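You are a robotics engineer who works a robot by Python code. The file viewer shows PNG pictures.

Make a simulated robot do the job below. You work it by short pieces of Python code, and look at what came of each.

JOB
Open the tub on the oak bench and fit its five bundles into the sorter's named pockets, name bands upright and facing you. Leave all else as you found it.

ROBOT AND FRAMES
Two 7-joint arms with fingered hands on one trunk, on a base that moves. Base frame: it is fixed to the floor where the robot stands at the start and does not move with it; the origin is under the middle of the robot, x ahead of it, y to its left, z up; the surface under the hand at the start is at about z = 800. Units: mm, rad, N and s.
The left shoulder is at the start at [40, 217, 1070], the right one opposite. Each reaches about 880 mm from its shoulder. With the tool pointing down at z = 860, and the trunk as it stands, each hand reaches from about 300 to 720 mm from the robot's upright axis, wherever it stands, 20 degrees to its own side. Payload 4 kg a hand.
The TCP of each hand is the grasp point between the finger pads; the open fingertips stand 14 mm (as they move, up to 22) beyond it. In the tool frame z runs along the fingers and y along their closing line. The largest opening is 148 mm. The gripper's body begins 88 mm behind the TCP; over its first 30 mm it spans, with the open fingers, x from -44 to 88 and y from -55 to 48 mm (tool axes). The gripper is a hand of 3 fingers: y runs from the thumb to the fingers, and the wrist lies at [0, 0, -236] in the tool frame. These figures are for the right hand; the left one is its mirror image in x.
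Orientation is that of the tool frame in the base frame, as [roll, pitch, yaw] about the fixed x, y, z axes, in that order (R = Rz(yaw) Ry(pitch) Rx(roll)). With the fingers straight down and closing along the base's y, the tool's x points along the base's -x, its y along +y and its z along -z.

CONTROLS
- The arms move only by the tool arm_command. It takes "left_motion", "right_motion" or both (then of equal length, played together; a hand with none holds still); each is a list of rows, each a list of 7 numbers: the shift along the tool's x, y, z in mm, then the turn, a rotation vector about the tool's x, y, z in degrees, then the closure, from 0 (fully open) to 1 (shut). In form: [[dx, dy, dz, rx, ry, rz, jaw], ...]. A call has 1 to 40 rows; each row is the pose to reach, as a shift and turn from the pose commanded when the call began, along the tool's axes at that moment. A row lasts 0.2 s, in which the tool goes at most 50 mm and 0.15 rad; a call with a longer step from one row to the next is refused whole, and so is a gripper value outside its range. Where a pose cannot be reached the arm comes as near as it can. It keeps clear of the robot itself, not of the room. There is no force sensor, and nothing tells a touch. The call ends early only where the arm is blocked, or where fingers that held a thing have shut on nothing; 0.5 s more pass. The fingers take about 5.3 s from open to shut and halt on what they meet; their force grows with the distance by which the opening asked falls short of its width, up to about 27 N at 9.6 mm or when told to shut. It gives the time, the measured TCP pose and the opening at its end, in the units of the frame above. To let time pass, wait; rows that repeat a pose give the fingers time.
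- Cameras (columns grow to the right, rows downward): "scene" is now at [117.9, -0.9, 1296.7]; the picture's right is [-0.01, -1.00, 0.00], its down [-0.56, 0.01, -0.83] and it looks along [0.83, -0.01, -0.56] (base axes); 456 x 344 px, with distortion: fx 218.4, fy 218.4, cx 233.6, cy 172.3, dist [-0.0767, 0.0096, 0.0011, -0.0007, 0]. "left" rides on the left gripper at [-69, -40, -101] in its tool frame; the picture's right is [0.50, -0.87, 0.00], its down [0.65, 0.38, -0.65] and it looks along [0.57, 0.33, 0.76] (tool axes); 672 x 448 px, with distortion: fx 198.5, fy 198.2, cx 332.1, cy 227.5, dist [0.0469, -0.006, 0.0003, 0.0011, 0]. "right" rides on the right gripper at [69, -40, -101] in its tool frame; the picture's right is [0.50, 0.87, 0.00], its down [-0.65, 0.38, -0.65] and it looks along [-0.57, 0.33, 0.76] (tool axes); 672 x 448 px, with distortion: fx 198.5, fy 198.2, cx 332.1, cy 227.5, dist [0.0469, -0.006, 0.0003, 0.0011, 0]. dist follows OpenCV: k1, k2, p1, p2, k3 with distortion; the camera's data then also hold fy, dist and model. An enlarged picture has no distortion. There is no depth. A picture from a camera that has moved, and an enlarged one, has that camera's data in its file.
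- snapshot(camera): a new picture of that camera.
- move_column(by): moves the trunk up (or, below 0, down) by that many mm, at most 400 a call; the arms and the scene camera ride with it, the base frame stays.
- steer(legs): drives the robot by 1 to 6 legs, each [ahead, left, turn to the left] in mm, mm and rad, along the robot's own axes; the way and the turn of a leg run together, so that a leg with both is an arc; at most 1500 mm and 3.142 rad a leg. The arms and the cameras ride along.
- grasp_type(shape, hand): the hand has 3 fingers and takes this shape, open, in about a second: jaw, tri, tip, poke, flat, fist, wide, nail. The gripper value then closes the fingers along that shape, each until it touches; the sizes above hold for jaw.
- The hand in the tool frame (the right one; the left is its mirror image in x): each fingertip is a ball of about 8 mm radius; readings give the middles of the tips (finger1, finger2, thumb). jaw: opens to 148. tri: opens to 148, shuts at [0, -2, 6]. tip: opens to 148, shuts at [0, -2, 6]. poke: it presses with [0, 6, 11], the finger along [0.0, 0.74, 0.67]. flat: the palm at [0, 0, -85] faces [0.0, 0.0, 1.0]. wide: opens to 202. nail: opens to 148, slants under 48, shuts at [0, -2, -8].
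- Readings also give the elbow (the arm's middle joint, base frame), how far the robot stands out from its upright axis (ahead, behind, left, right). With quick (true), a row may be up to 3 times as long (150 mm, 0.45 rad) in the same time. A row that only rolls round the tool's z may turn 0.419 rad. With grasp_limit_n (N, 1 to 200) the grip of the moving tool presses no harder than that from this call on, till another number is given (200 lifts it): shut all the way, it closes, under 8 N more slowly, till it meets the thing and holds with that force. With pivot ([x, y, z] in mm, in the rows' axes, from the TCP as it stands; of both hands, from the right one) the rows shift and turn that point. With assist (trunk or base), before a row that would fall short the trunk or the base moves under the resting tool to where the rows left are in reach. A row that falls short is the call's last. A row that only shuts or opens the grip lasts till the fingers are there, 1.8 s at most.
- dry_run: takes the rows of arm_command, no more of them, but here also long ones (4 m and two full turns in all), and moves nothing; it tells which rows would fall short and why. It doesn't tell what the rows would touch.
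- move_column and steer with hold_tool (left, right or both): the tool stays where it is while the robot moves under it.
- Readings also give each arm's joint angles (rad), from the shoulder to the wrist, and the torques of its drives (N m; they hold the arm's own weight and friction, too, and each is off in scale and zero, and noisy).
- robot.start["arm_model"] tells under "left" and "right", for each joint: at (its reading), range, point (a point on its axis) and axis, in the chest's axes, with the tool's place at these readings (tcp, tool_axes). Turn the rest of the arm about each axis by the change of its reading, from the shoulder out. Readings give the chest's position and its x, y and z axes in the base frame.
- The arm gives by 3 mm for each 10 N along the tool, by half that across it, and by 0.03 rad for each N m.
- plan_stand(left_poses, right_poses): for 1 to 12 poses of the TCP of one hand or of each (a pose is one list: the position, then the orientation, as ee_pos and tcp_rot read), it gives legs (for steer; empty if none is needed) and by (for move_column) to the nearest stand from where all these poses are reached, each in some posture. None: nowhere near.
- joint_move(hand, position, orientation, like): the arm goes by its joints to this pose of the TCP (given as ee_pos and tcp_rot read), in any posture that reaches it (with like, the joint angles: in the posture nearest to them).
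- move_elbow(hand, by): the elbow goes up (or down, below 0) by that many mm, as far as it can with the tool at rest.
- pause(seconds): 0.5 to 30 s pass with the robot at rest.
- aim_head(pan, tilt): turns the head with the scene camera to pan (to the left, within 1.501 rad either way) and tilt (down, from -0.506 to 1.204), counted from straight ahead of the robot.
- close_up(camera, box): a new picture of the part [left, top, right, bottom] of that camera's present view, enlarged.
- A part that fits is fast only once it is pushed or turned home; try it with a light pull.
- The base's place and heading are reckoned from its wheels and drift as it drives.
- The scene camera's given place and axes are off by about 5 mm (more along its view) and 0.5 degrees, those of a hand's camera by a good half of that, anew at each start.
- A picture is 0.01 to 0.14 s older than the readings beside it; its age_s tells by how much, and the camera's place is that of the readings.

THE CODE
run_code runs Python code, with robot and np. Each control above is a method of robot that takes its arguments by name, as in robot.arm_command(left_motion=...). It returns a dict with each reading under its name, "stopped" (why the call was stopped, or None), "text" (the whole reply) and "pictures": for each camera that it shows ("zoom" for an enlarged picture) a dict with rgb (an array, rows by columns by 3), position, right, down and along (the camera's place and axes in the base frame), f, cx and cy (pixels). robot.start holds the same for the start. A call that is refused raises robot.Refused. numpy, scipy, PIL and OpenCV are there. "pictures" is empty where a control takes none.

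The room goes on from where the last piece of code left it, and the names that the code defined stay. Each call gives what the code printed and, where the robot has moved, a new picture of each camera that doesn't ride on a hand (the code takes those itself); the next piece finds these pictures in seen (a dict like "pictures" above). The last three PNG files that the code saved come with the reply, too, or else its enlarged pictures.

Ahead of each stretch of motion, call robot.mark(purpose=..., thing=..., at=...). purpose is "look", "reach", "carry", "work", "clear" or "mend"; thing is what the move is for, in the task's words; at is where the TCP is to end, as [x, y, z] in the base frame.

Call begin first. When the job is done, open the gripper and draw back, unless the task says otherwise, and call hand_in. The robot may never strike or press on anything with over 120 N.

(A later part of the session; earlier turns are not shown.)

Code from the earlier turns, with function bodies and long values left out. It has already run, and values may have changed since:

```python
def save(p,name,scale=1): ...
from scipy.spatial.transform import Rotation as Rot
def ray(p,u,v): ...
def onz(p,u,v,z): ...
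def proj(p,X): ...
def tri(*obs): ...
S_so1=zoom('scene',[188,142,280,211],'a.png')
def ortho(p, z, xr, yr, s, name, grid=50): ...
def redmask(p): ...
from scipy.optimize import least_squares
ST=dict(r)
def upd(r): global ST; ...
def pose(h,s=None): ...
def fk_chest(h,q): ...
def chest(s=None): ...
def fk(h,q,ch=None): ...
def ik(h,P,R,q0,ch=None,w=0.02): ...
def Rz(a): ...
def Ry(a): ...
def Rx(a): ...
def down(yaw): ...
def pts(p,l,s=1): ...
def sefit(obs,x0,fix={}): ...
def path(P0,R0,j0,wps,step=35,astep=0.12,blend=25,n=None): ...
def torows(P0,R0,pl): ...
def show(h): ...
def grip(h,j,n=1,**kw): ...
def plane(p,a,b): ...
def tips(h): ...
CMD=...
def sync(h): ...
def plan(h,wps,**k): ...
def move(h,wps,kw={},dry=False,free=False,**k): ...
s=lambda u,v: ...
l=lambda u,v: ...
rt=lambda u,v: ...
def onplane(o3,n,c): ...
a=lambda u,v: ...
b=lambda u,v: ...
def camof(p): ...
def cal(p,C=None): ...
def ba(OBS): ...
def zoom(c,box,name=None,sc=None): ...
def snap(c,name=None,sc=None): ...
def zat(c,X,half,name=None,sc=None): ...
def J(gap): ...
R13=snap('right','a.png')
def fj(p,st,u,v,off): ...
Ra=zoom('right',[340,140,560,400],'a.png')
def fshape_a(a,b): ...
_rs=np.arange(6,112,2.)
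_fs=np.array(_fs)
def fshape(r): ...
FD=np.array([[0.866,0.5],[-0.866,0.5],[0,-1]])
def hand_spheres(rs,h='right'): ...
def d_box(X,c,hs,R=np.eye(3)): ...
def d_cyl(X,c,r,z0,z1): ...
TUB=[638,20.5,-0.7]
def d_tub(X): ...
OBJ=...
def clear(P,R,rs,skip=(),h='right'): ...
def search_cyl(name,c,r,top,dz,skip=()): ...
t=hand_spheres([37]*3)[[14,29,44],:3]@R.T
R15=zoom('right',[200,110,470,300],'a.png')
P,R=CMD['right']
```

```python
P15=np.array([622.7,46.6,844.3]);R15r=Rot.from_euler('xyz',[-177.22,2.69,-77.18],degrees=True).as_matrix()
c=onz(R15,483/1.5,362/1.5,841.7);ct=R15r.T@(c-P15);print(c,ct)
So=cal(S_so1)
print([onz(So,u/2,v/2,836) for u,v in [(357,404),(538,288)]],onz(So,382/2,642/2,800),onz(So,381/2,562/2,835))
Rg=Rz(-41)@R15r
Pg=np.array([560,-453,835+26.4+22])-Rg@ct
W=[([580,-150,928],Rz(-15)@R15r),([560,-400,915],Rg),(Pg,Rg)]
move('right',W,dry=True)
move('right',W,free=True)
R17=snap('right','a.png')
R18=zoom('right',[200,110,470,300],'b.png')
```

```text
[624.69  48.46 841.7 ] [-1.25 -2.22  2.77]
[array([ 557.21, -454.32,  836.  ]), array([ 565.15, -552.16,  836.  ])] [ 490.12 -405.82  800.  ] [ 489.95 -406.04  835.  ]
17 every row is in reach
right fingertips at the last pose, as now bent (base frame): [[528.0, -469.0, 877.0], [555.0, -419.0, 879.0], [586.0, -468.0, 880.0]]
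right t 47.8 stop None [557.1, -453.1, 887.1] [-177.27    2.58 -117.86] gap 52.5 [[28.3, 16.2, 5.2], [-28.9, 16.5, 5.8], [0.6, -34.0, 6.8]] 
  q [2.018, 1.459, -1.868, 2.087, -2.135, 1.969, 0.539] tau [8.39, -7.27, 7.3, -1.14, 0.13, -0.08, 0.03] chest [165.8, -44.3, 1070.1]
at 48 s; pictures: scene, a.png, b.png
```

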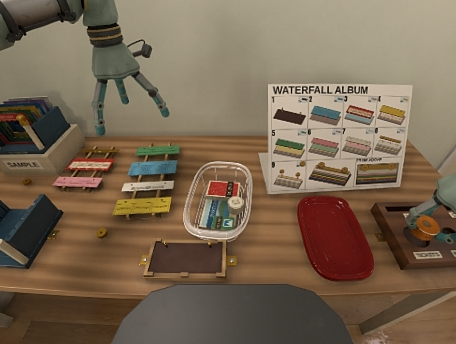

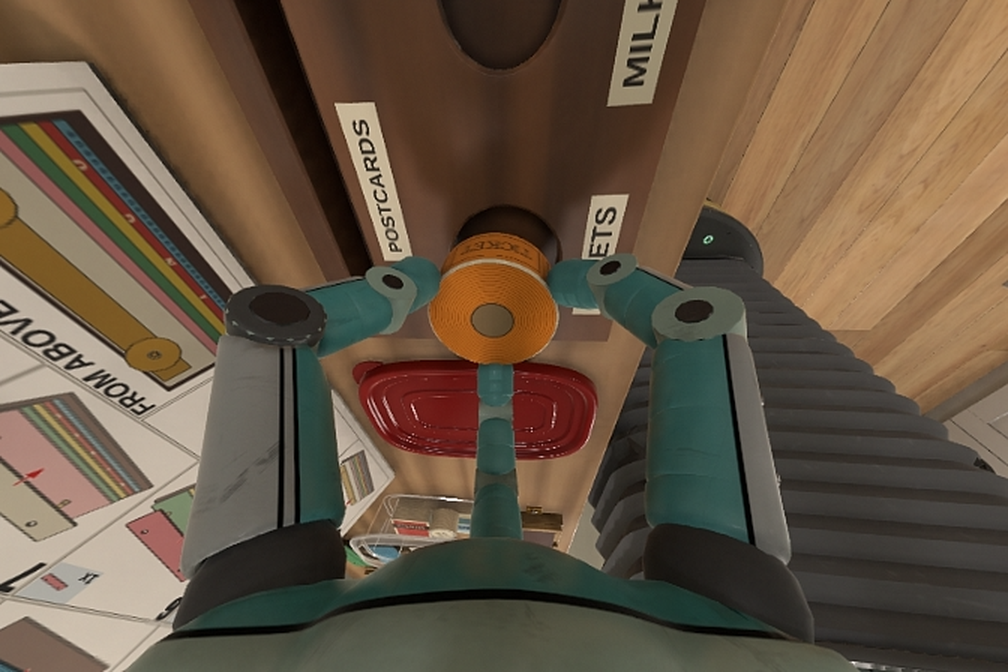

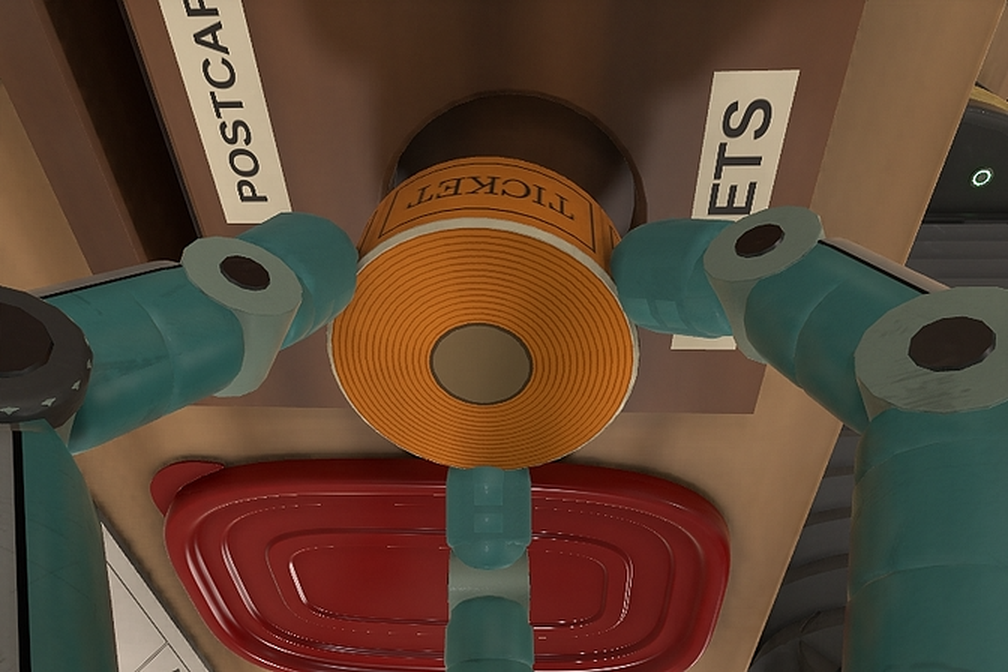

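```python
Sx=zoom('scene',[385,205,456,270],'b.png',2.5)
so=lambda u,v:(So,u/2,v/2)
print(tri((R18,714/1.5,71/1.5),so(505,407)),tri((R18,799/1.5,70/1.5),so(538,427)),tri((R18,753/1.5,414/1.5),so(381,562)),tri((R18,227/1.5,223/1.5),so(234,323)))
def circ(obs,z,r=None):
    X=np.array([onz(p,u,v,z)[:2] for p,u,v in obs])
    s_=least_squares(lambda x:np.hypot(*(X-x[:2]).T)-(r or x[2]),[*X.mean(0),25]);return s_.x,np.std(s_.fun)
R19=zoom('right',[280,125,390,200],'a.png')
print(onz(R18,481/1.5,362/1.5,883.6))
ortho(R17,835,(470,680),(-600,-390),4.5,'c.png',20)
```

```text
(array([ 519.15, -490.69,  836.99]), [0.6, 0.6]) (array([ 503.29, -491.53,  836.78]), [0.8, 0.8]) (array([ 487.9 , -404.88,  836.87]), [0.5, 0.5]) (array([ 622.88, -452.06,  837.51]), [0.7, 0.7])
[ 559.22 -452.51  883.6 ]
at 48 s; pictures: b.png, a.png, c.png
```

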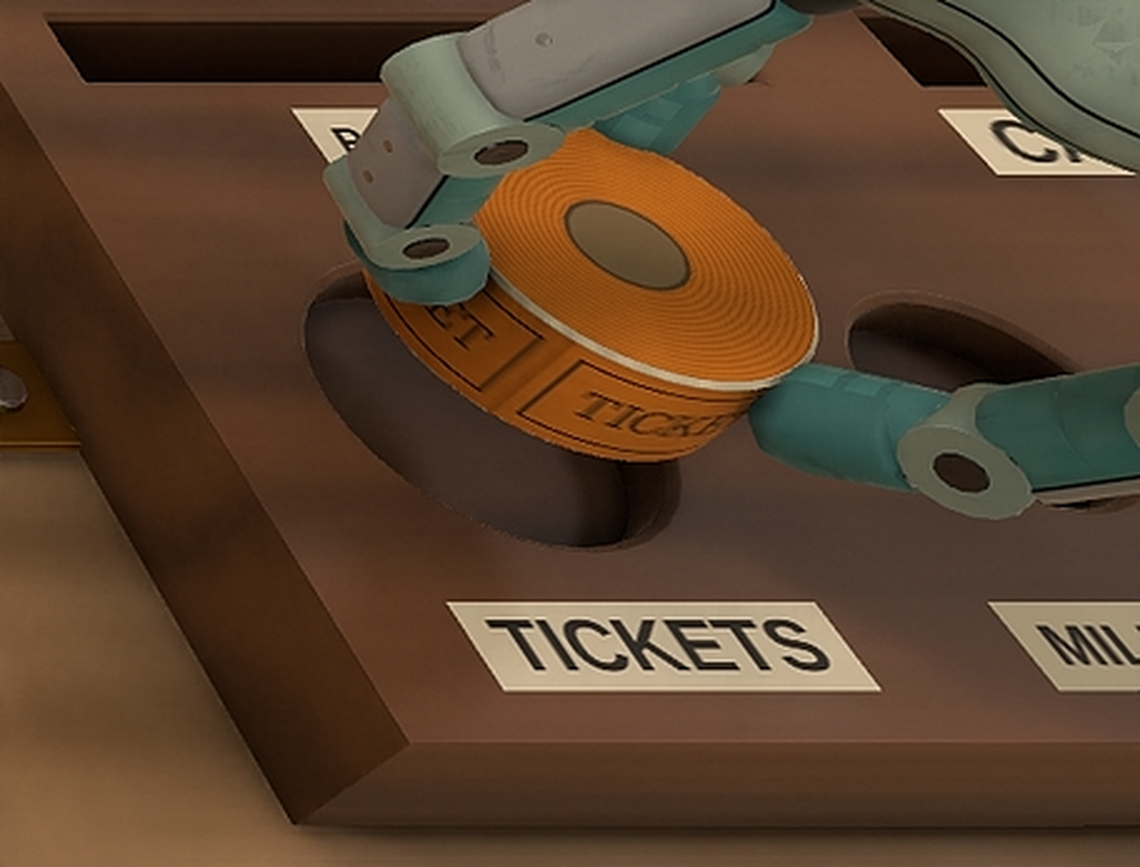

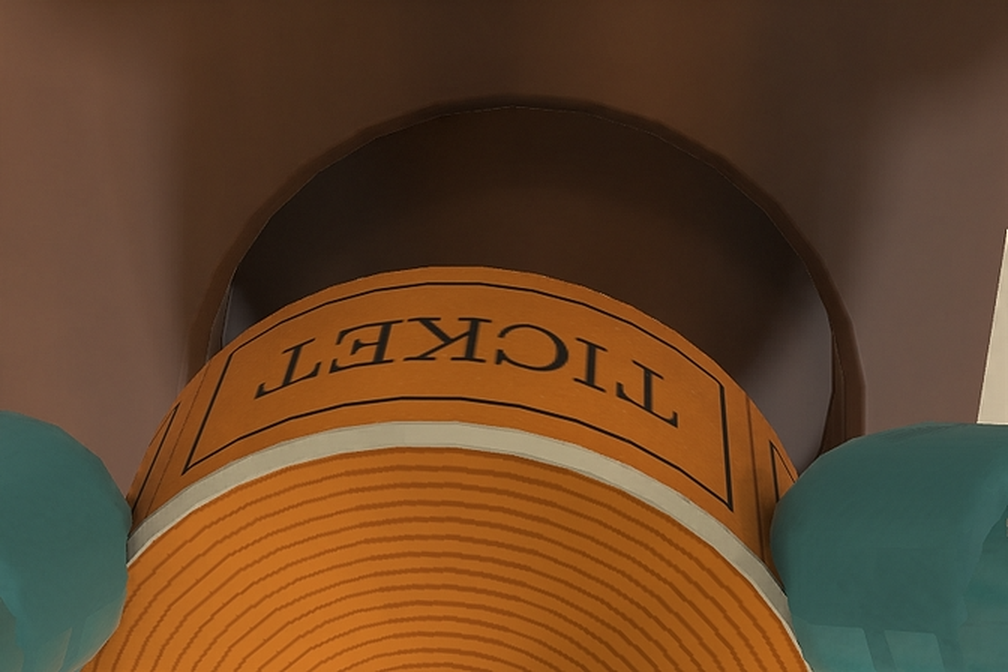

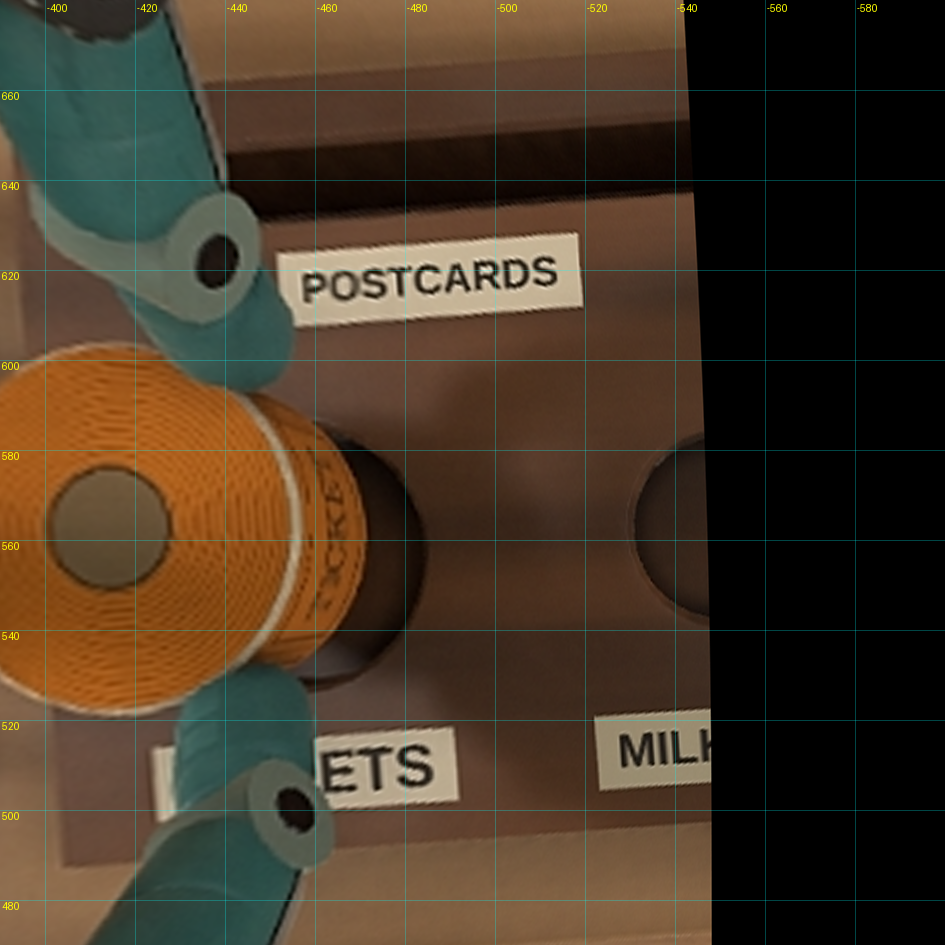

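```python
ZS=836.5
pk=circ(pts(R19,[(188,372),(215,280),(290,182),(400,116),(520,93),(640,115),(750,172),(830,275),(866,385)],1.5),ZS);print(pk)
print(circ(pts(R19,[(208,350),(232,275),(300,190),(400,128),(520,106),(640,127),(750,193),(815,285),(833,385)],1.5),ZS-1.5))
print('scene',circ(pts(Sx,[(350,264),(304,310),(312,385),(370,458),(480,528),(600,551),(665,528),(681,480)],2.5),ZS))
top_=tri((R18,481/1.5,362/1.5),(Sx,628/2.5,245/2.5));print(top_)
P,R=pose('right');print(P+R@ct)
for zb in (856,857.5,859): print(zb,circ(pts(R19,[(250,330),(340,285),(460,266),(580,288),(680,335)],1.5),zb,27.5))
print(circ(pts(R18,[(334,345),(360,275),(420,235),(480,226),(560,246),(615,295),(632,370),(590,442),(520,468),(420,458),(360,415)],1.5),883.8))
```

```text
(array([ 555.84, -455.1 ,   30.44]), np.float64(0.0960175880606182))
(array([ 556.33, -455.86,   28.42]), np.float64(0.22482920433987072))
scene (array([ 555.62, -452.6 ,   30.32]), np.float64(0.38857839047347775))
(array([ 559.46, -452.19,  883.35]), [0.2, 0.2])
[ 559.82 -452.99  884.5 ]
856 (array([ 559.29, -451.87,   25.  ]), np.float64(0.11967755538381808))
857.5 (array([ 559.19, -452.44,   25.  ]), np.float64(0.09713065792551427))
859 (array([ 559.1, -453. ,   25. ]), np.float64(0.07846334727152121))
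(array([ 558.98, -451.73,   27.4 ]), np.float64(0.26997905199405137))
at 48 s; pictures: none, as the robot has not moved
```

```python
P,R=pose('right')
PT=P+[-3.2,-2.0,0]
move('right',[(PT+[0,0,-19],R)],free=True,step=8)
R20=zoom('right',[280,125,390,200],'a.png')
Sx=zoom('scene',[385,205,456,270],'b.png',2.5)
print(pose('right')[0]-PT)
```

```text
right t 49.4 stop None [554.3, -454.9, 867.3] [-177.27    2.58 -117.91] gap 52.5 [[28.3, 16.2, 5.2], [-28.9, 16.5, 5.8], [0.6, -34.0, 6.8]] 
  q [1.972, 1.477, -1.88, 2.105, -2.138, 1.906, 0.569] tau [7.97, -6.44, 6.51, -0.82, 0.06, -0.15, 0.06] chest [165.8, -44.4, 1070.1]
[  0.4   0.2 -19.8]
at 49 s; pictures: scene, a.png, b.png
```

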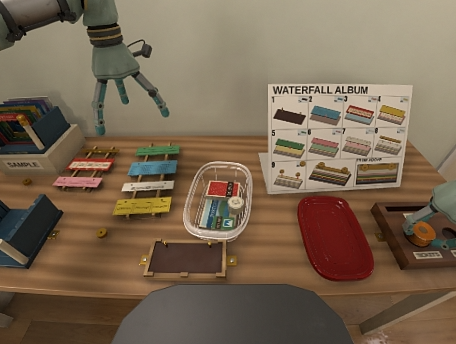

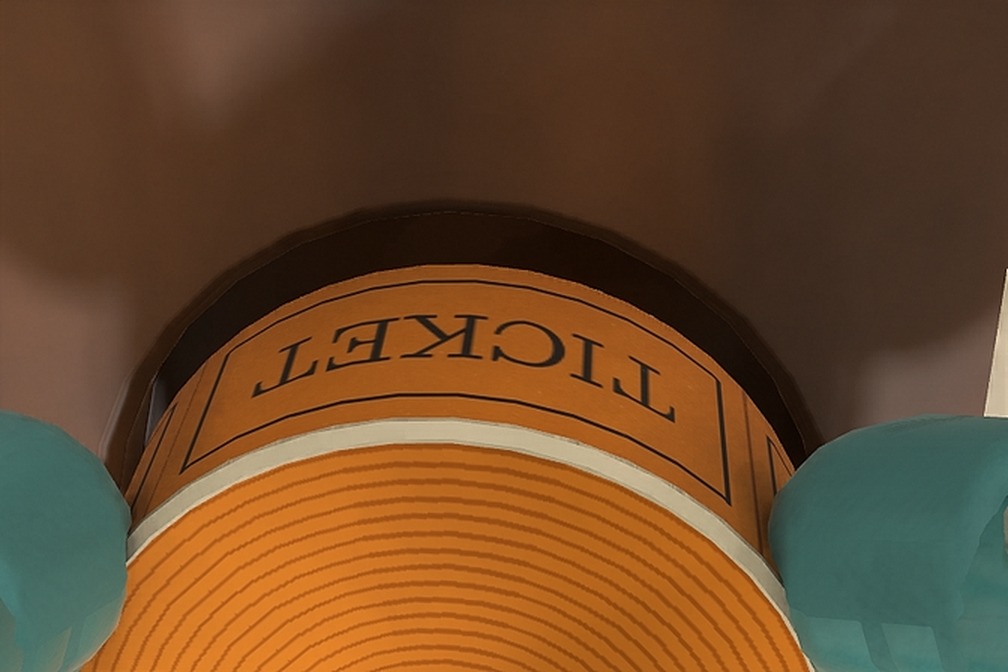

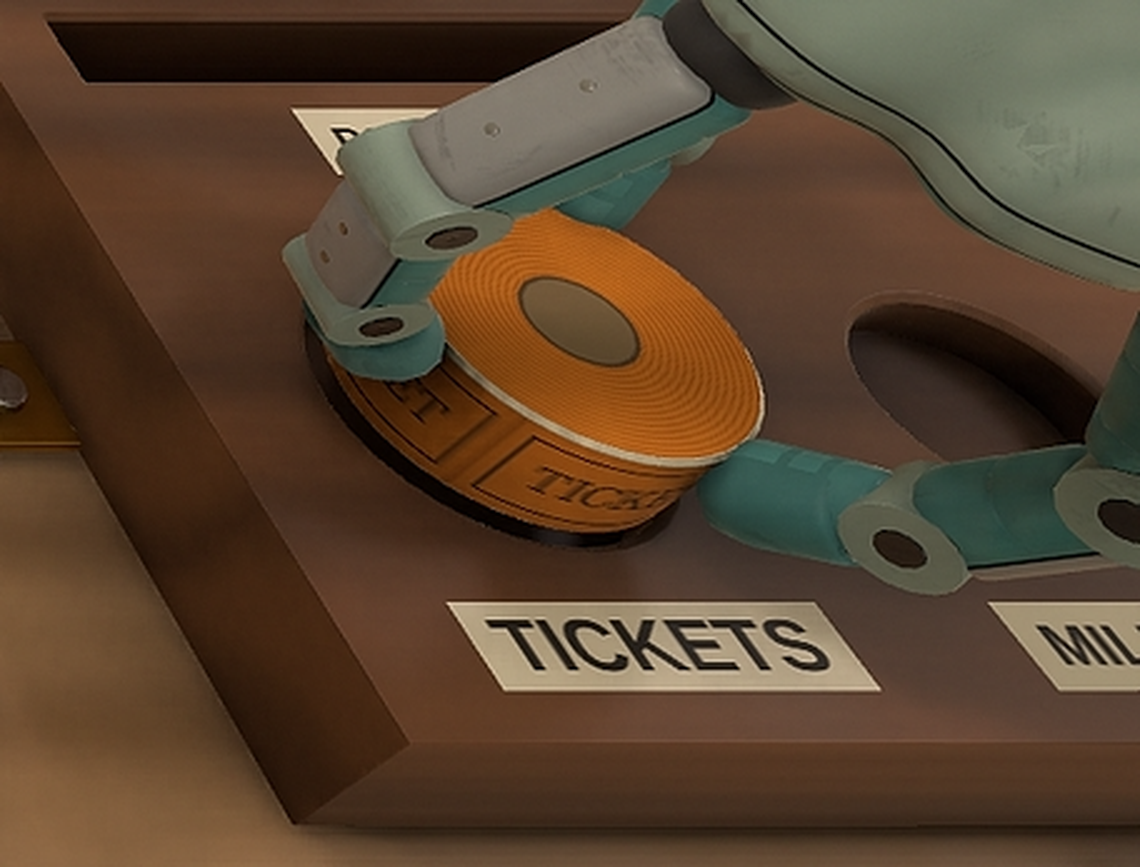

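```python
P,R=CMD['right']
move('right',[(P+[0,-0.3,-14],R)],step=5)
R20=zoom('right',[280,125,390,200],'a.png')
Sx=zoom('scene',[385,205,456,270],'b.png',2.5)
print(tips('right'))
```

```text
right t 50.9 stop None [554.9, -455.4, 852.9] [-177.27    2.58 -117.8 ] gap 52.5 [[28.3, 16.2, 5.2], [-28.9, 16.5, 5.8], [0.6, -34.0, 6.8]] 
  q [1.937, 1.48, -1.89, 2.107, -2.14, 1.857, 0.592] tau [7.75, -5.42, 6.71, -1.56, 0.03, -0.13, -0.06] chest [165.8, -44.4, 1070.1]
[[ 527.74 -472.74  845.67]
 [ 554.17 -422.04  847.63]
 [ 585.06 -471.71  847.7 ]]
at 51 s; pictures: scene, a.png, b.png
```

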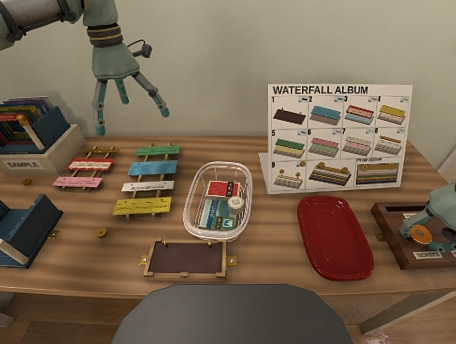

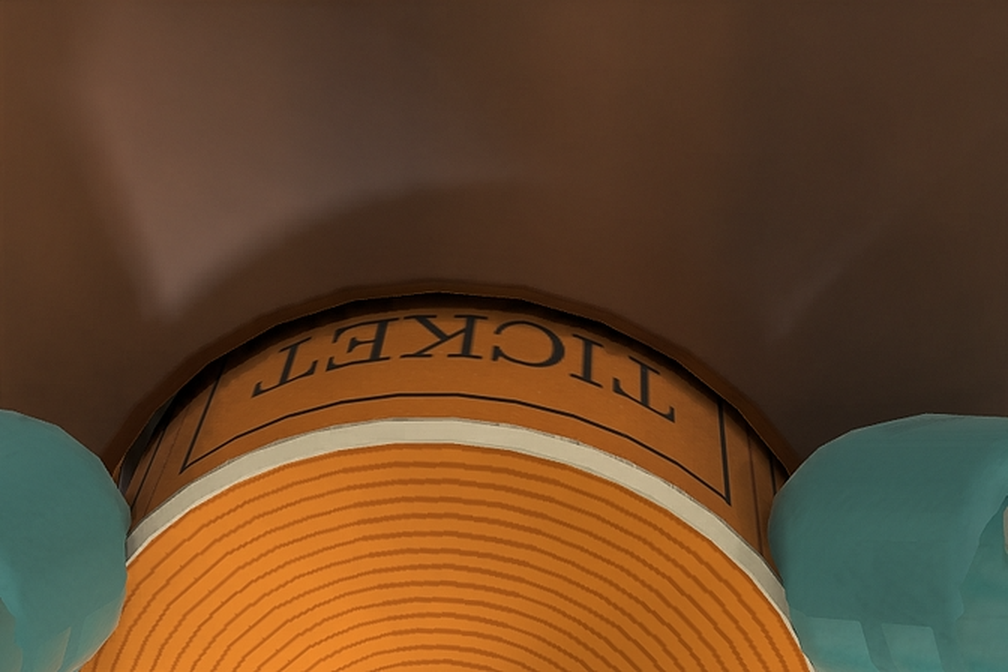

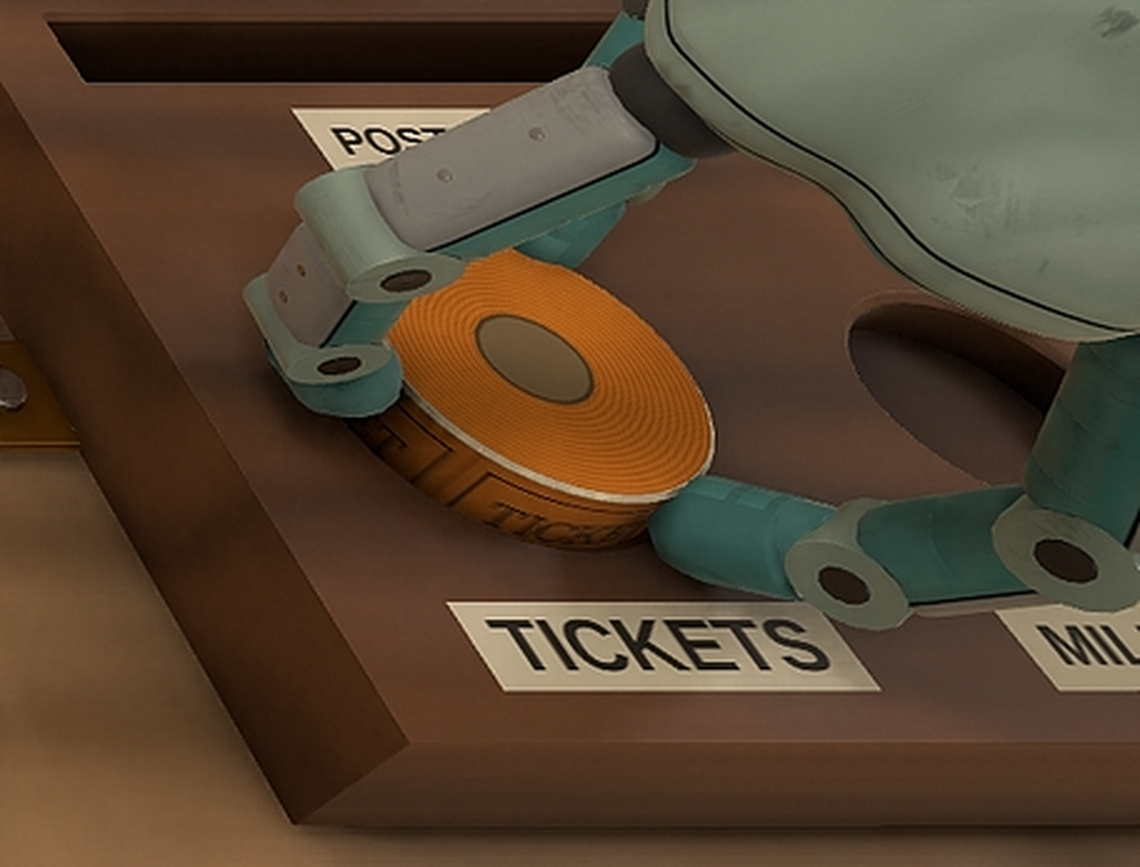

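```python
robot.mark(purpose='clear',thing="the tickets bundle",at=[555,-455,900])
grip('right',J(62))
R21=zoom('right',[280,125,390,200],'a.png')
L21=zoom('left',[440,0,600,170],'b.png')
S21=zoom('scene',[186,176,260,232],'c.png',2.5)
```

```text
right t 52.1 stop None [555.0, -455.5, 853.1] [-177.16    2.64 -117.91] gap 62.2 [[32.7, 19.2, 6.3], [-33.0, 19.2, 5.7], [-0.2, -39.3, 6.3]] 
  q [1.939, 1.48, -1.89, 2.107, -2.14, 1.857, 0.592] tau [8.14, -6.0, 6.54, -0.81, 0.08, -0.07, 0.01] chest [165.8, -44.4, 1070.1]
at 52 s; pictures: scene, a.png, b.png, c.png
```

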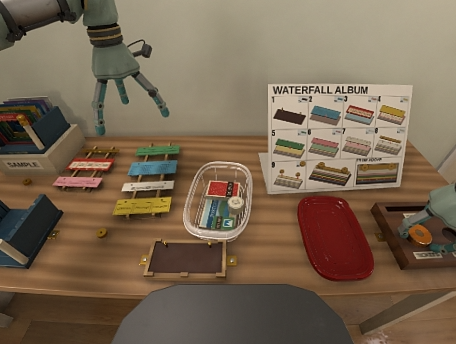

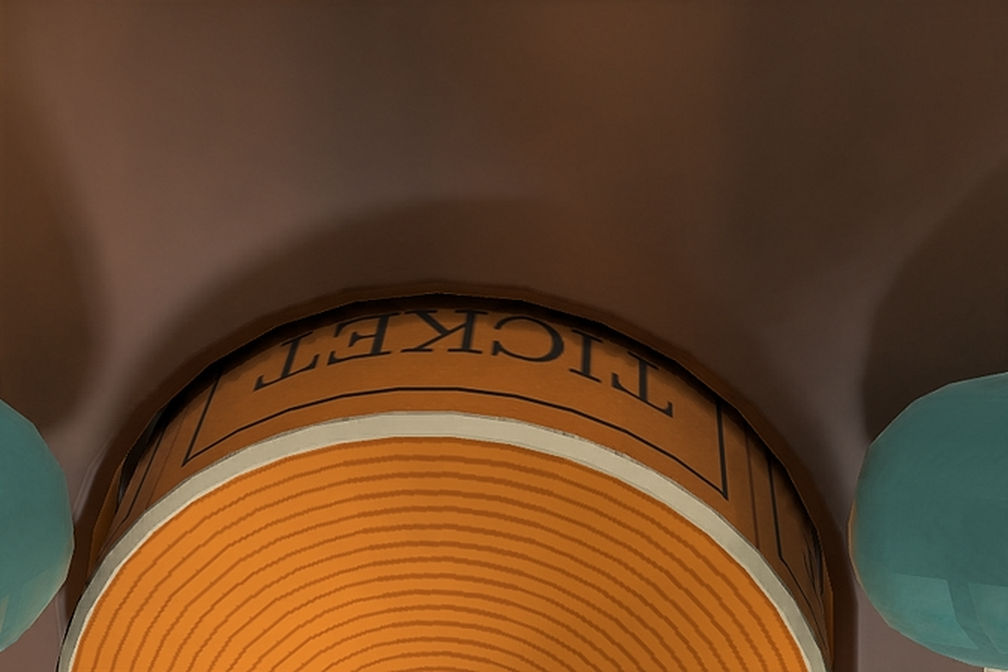

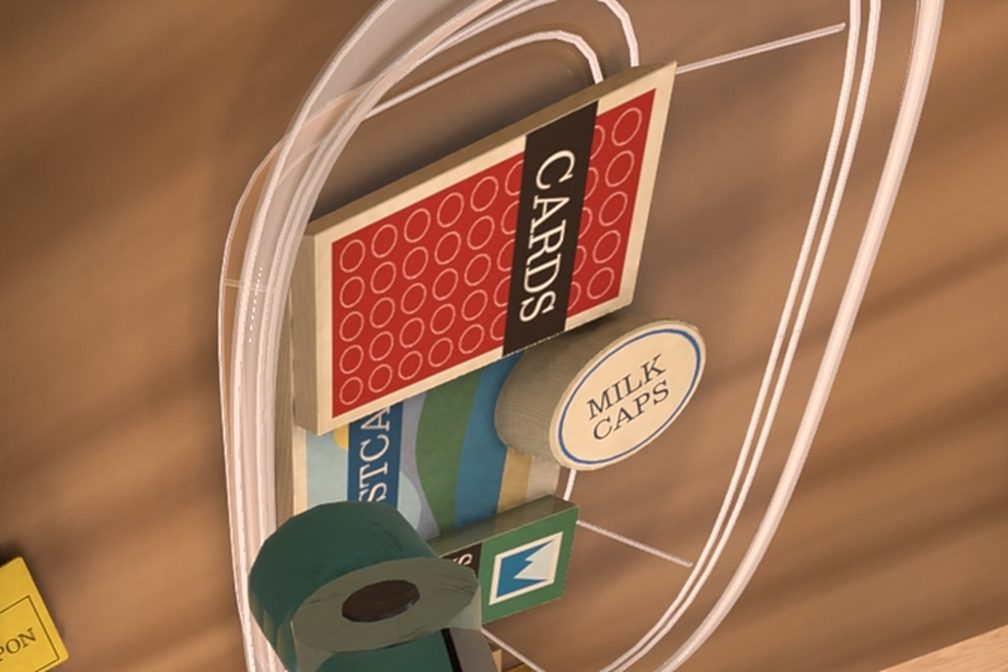

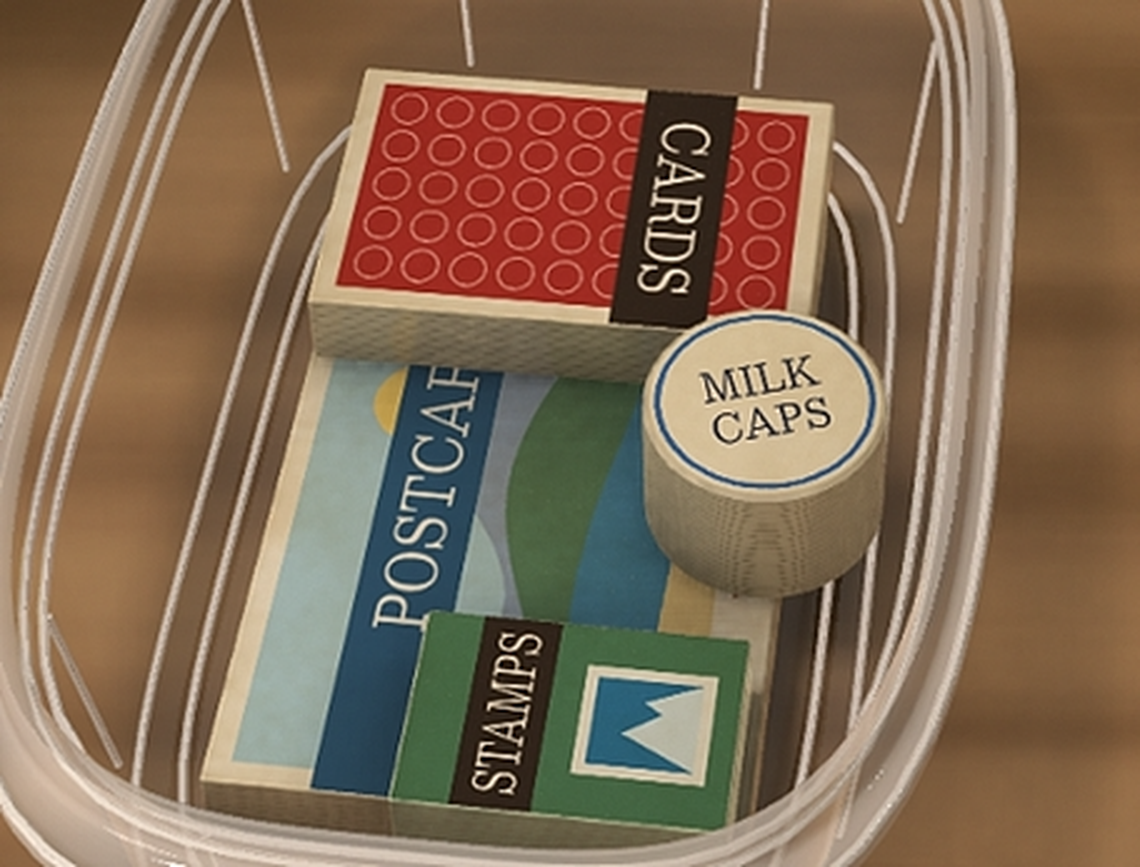

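```python
s=lambda u,v:(S21,u/2.5-.3,v/2.5-.3); l=lambda u,v:(L21,u/1.5-.2,v/1.5-.2)
Q={}
for n,o in dict(cardFL=(s(366,69),l(313,235)),cardFR=(s(834,103),l(677,61)),cardNL=(s(308,302),l(317,435)),bandNR=(s(706,329),l(564,331)),
  milk=(s(765,399),l(629,395)),stFR=(s(749,641),l(578,506)),stNR=(s(727,830),l(563,597)),ribRfar=(s(934,42),l(844,26)),ribRn=(s(840,836),l(691,564))).items(): Q[n]=tri(*o)[0];print(n,tri(*o))
print(onz(*s(201,778),815.3),onz(*s(391,797),830.6),onz(*s(427,611),830.6))
print('text dir',onz(*s(820,383),842.7)-onz(*s(706,404),842.7))
TUB[:]=[637.3,22.3,-1.6]
OBJ.pop('tick')
MC=Q['milk'][:2].copy()
OBJ.update(cards=lambda X:d_box(X,[682,20.5,823.5],[28.7,44.4,8.2],Rz(-1.7)),stamps=lambda X:d_box(X,[573,9.2,823],[18,26.2,7.7],Rz(-1.9)),
  post=lambda X:d_box(X,[635.3,23,808.8],[70,44.5,6.5],Rz(-1.6)),milk=lambda X:d_cyl(X,MC,20,815.3,842.7))
def search_cyl(name,c,r,top,dz,yaws):
    res=[];S=hand_spheres([r+9.5]*3)
    for yaw in yaws:
      for tx in range(-24,1,3):
        for ty in range(-9,10,3):
            R=Rx(tx)@Ry(ty)@down(yaw);t=S[[14,29,44],:3]@R.T
            cc=least_squares(lambda x:np.hypot(*(t[:,:2]-x[:2]).T)-x[2],[0,0,28]).x
            P=np.r_[np.array(c)-cc[:2],top-dz-t[:,2].max()];X=P+S[:,:3]@R.T
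            cl={k:round(float((f(X)-S[:,3]).min()),1) for k,f in OBJ.items() if k!=name}
            res.append((round(min(cl.values())-0.05*np.hypot(tx,ty),1),yaw,tx,ty,P,cl,(P+t)[:,2]))
    res.sort(key=lambda x:-x[0])
    for x in res[:4]:print(name,dz,x)
for dz in (1.5,3.5): search_cyl('milk',MC,20,842.7,dz,range(40,76,3))
```

```text
cardFL (array([711.87,  63.96, 832.03]), [0.2, 0.2])
cardFR (array([708.97, -24.7 , 831.93]), [0.4, 0.4])
cardNL (array([654.36,  65.34, 831.69]), [0.0, 0.0])
bandNR (array([652.51,  -5.21, 832.15]), [0.3, 0.3])
milk (array([629.  , -17.54, 843.4 ]), [0.3, 0.3])
stFR (array([589.27, -17.28, 830.45]), [0.1, 0.1])
stNR (array([554.04, -16.32, 830.98]), [0.1, 0.1])
ribRfar (array([704.43, -42.97, 854.18]), [0.1, 0.1])
ribRn (array([553.5 , -40.37, 840.92]), [7.9, 7.9])
[567.34  69.78 815.3 ] [556.49  36.11 830.6 ] [591.38  35.36 830.6 ]
text dir [  5.83 -18.82   0.  ]
milk 1.5 (np.float64(3.1), 58, -18, 0, array([629.07, -14.95, 842.08]), {'tub': 4.2, 'cards': 4.8, 'stamps': 12.5, 'post': 4.0}, array([840.65, 827.26, 841.2 ]))
milk 1.5 (np.float64(2.3), 58, -18, 3, array([629.17, -14.95, 841.32]), {'tub': 3.2, 'cards': 3.7, 'stamps': 12.4, 'post': 3.2}, array([841.2 , 826.46, 839.21]))
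milk 1.5 (np.float64(2.2), 58, -15, 0, array([629.05, -15.48, 842.95]), {'tub': 3.0, 'cards': 5.1, 'stamps': 12.8, 'post': 6.2}, array([840.74, 829.52, 841.2 ]))
milk 1.5 (np.float64(2.1), 55, -18, 0, array([629.18, -14.97, 841.68]), {'tub': 3.0, 'cards': 5.7, 'stamps': 10.9, 'post': 3.6}, array([839.82, 826.89, 841.2 ]))
milk 3.5 (np.float64(1.5), 58, -15, 0, array([629.05, -15.48, 840.95]), {'tub': 2.3, 'cards': 3.7, 'stamps': 11.9, 'post': 4.2}, array([838.74, 827.52, 839.2 ]))
milk 3.5 (np.float64(1.2), 61, -18, 0, array([628.96, -14.95, 840.21]), {'tub': 2.1, 'cards': 2.3, 'stamps': 13.0, 'post': 2.1}, array([839.2 , 825.39, 838.92]))
milk 3.5 (np.float64(1.1), 58, -18, 0, array([629.07, -14.95, 840.08]), {'tub': 3.7, 'cards': 3.4, 'stamps': 11.6, 'post': 2.0}, array([838.65, 825.26, 839.2 ]))
milk 3.5 (np.float64(0.7), 55, -18, 0, array([629.18, -14.97, 839.68]), {'tub': 2.3, 'cards': 4.4, 'stamps': 10.1, 'post': 1.6}, array([837.82, 824.89, 839.2 ]))
at 52 s; pictures: none, as the robot has not moved
```

```python
R=Rx(-10)@down(58);t=hand_spheres([29.7]*3)[[14,29,44],:3]@R.T
cc=least_squares(lambda x:np.hypot(*(t[:,:2]-x[:2]).T)-x[2],[0,0,28]).x
P=np.r_[MC-cc[:2]+[0,0.5],840.2-t[:,2].max()];PM,RM=P,R
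print(P,P+t,[clear(P+[0,0,d],R,[30]*3) for d in (0,10,20,30)])
sync('right');P0,R0=CMD['right']
robot.mark(purpose='reach',thing="the milk caps bundle",at=list(map(float,PM)))
W=[(P0+[0,0,55],R0),([590,-200,925],down(60),J(50)),(PM+[0,8,75],RM,J(44)),(PM+[0,0,20],RM,J(44))]
pl=plan('right',W);print([min(clear(p,r_,[8+74*(1-j)]*3).values()) for p,r_,j in pl])
move('right',W)
R22=zoom('right',[200,110,470,300],'a.png')
```

```text
[629.02 -15.78 843.38] [[602.8  -30.55 839.89]
 [630.06  12.41 832.31]
 [654.21 -32.32 840.2 ]] [{'tub': 0.8, 'cards': 4.7, 'stamps': 12.3, 'post': 9.0, 'milk': 1.5}, {'tub': 4.3, 'cards': 12.8, 'stamps': 18.4, 'post': 19.0, 'milk': 2.3}, {'tub': 6.9, 'cards': 22.0, 'stamps': 26.3, 'post': 29.0, 'milk': 6.0}, {'tub': 10.1, 'cards': 30.2, 'stamps': 35.2, 'post': 39.0, 'milk': 14.1}]
[47.6, 73.0, 90.3, 93.3, 95.8, 98.2, 100.7, 103.1, 105.5, 107.9, 90.8, 67.0, 44.5, 33.9, 39.1, 37.9, 28.9, 12.7, 6.0]
right t 57.3 stop None [630.7, -15.4, 861.9] [-174.69   -8.31 -122.38] gap 44.7 [[25.6, 16.1, 5.5], [-25.9, 14.9, 6.3], [-0.2, -30.3, 6.0]] 
  q [1.787, 0.127, -1.78, 1.593, -1.983, 1.892, 1.45] tau [19.75, 0.7, 6.72, -1.8, 0.03, 0.09, -0.07] chest [166.7, -41.6, 1067.8]
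at 57 s; pictures: scene, a.png
```

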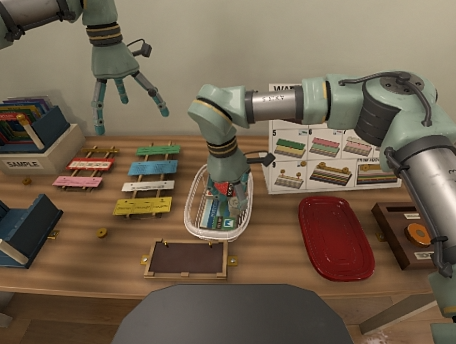

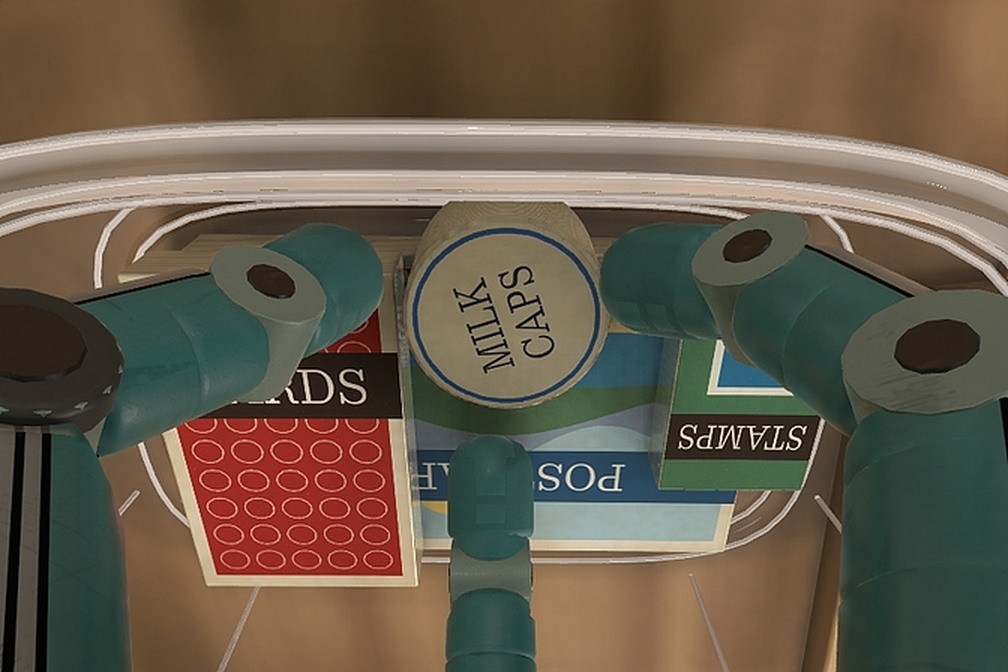

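```python
mc=circ(pts(R22,[(415,315),(440,255),(505,231),(570,254),(598,315),(570,378),(505,401),(442,378)],1.5),843);print(mc)
d=np.r_[(mc[0][:2]-MC)*0.7,0];print(d)
move('right',[(PM+d+[0,0,12],RM),(PM+d,RM)],free=True,step=7,blend=3)
print(tips('right'))
R23=zoom('right',[200,110,470,300],'a.png')
```

```text
(array([627.69, -17.81,  18.21]), np.float64(0.1280240357498488))
[-0.92 -0.19  0.  ]
right t 58.9 stop None [627.5, -15.4, 845.9] [-174.64   -8.37 -122.44] gap 44.0 [[25.6, 16.1, 5.5], [-25.9, 14.9, 6.3], [-0.2, -30.3, 6.0]] 
  q [1.756, 0.126, -1.791, 1.607, -2.0, 1.873, 1.48] tau [20.06, 0.6, 5.81, -1.86, 0.13, 0.29, -0.09] chest [166.6, -41.5, 1067.8]
[[600.27 -29.31 842.72]
 [628.62  12.93 834.55]
 [653.29 -32.1  842.76]]
at 59 s; pictures: scene, a.png
```

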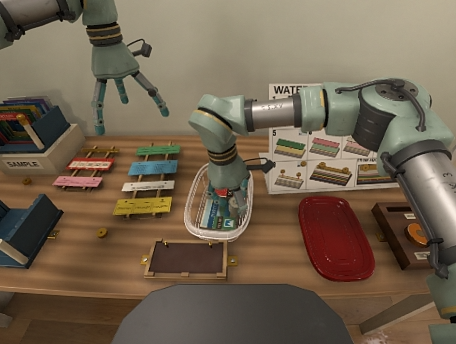

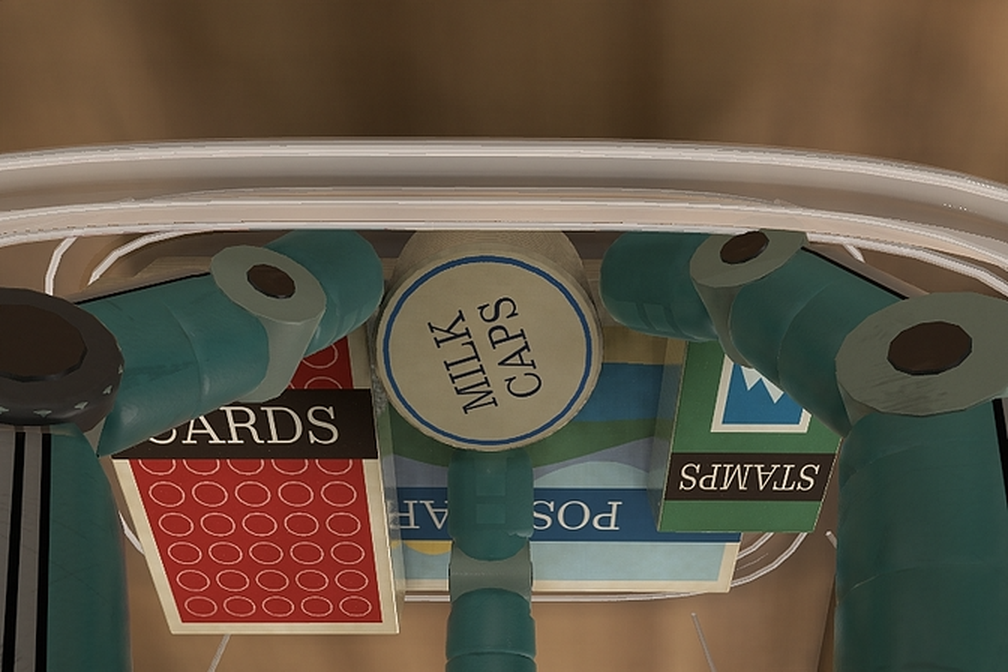

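```python
P,R=CMD['right']
move('right',[(P+[0,0,-3.2],R)],step=3)
print(tips('right'))
R24=zoom('right',[200,110,470,300],'a.png')
if tips('right')[:,2].max()<841.3:
    grip('right',1.0,grasp_limit_n=7)
    R25=zoom('right',[200,110,470,300],'b.png');ST25=dict(ST)
    S25=zat('scene',[628,-15,840],25,'c.png')
```

```text
right t 60.0 stop None [626.9, -16.0, 842.7] [-174.64   -8.71 -122.44] gap 44.7 [[25.0, 14.8, 4.5], [-25.9, 14.9, 6.3], [-0.2, -30.3, 6.0]] 
  q [1.751, 0.127, -1.794, 1.606, -2.004, 1.869, 1.482] tau [19.77, -0.22, 5.95, -1.92, 0.14, 0.35, -0.05] chest [166.6, -41.4, 1067.8]
[[601.09 -29.93 840.69]
 [627.99  12.27 831.2 ]
 [652.68 -32.72 839.56]]
right t 61.2 stop None [626.8, -16.1, 842.5] [-174.64   -8.71 -122.44] gap 36.1 [[22.8, 13.6, 6.4], [-23.0, 12.9, 5.7], [-0.7, -25.5, 6.1]] 
  q [1.751, 0.126, -1.794, 1.604, -2.004, 1.869, 1.48] tau [19.83, 0.45, 6.38, -1.95, 0.07, 0.15, -0.04] chest [166.7, -41.7, 1067.8]
at 61 s; pictures: scene, a.png, b.png, c.png
```

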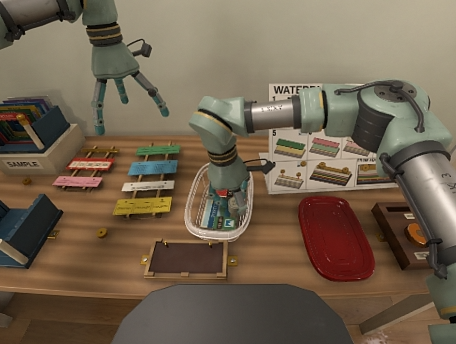

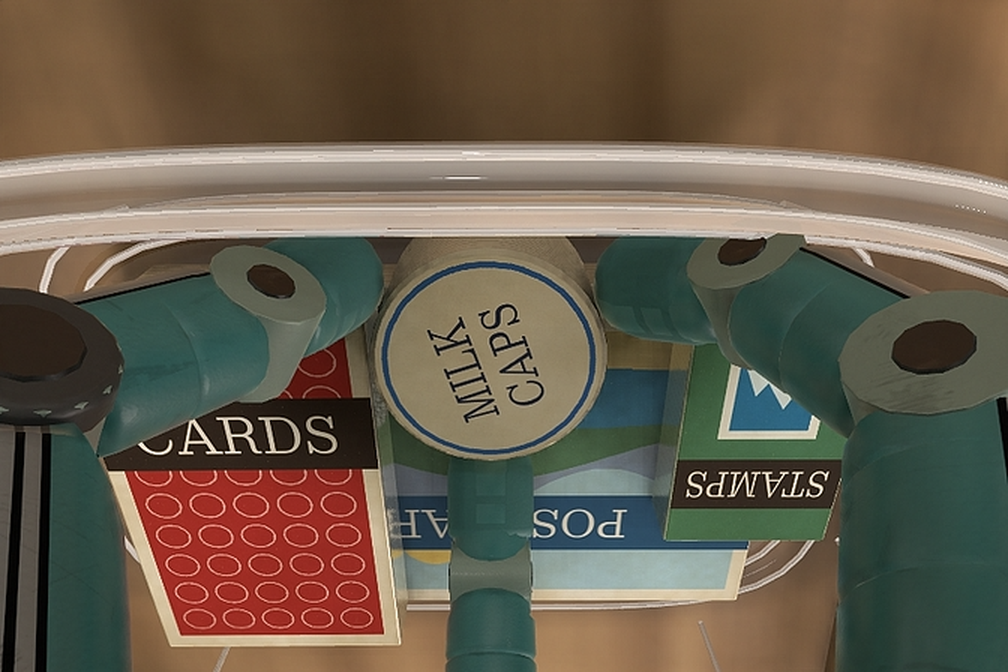

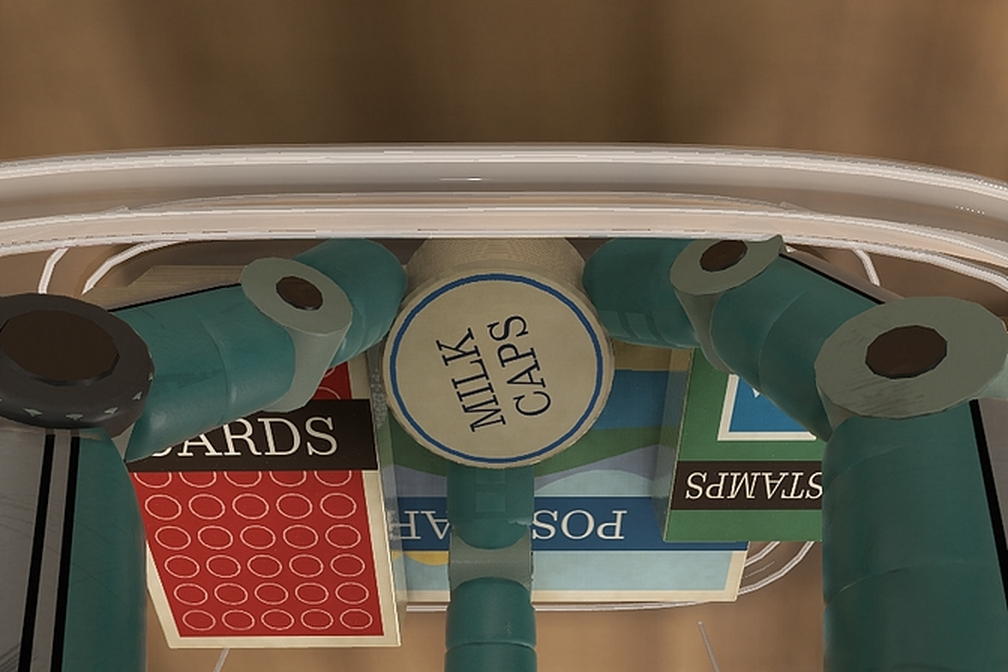

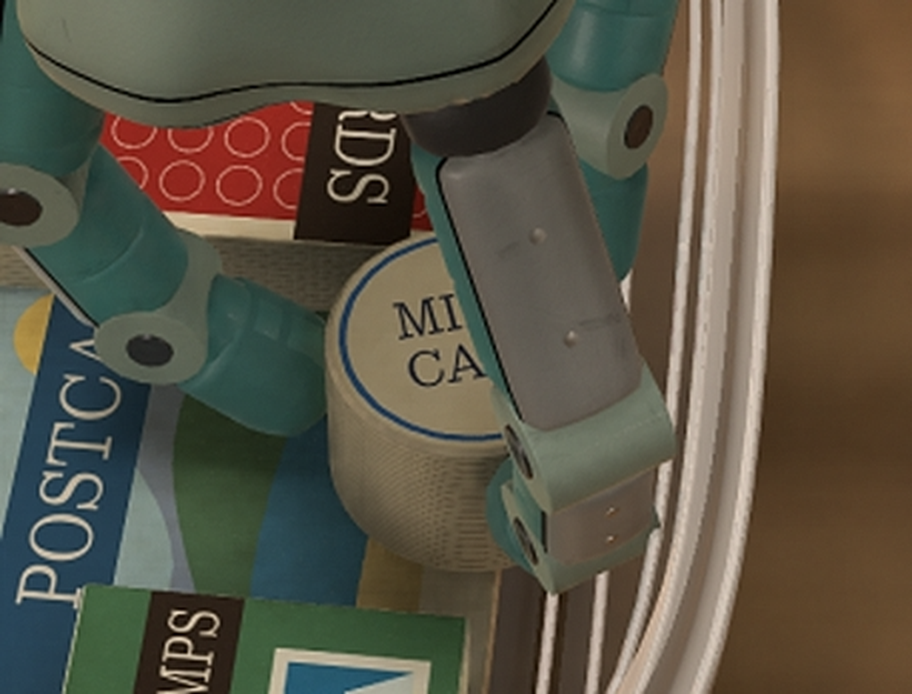

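```python
robot.mark(purpose='carry',thing="the milk caps bundle",at=[564,-551,850])
P,R=CMD['right']
move('right',[(P+[0,3,15],R),(P+[0,6,78],R)],step=16,blend=5)
R26=zoom('right',[280,150,390,250],'a.png');ST26=dict(ST)
S26=zat('scene',[628,-10,912],22,'b.png')
L26=zat('left',[628,-10,912],45,'c.png')
```

```text
right t 63.2 stop None [628.2, -10.3, 920.7] [-174.75   -8.71 -122.44] gap 36.5 [[22.8, 13.6, 6.4], [-23.0, 12.9, 5.7], [-0.7, -25.5, 6.1]] 
  q [1.899, 0.108, -1.751, 1.55, -1.908, 1.974, 1.375] tau [19.84, 0.73, 6.14, -2.68, 0.12, 0.19, -0.07] chest [166.7, -41.6, 1067.8]
at 63 s; pictures: scene, a.png, b.png, c.png
```

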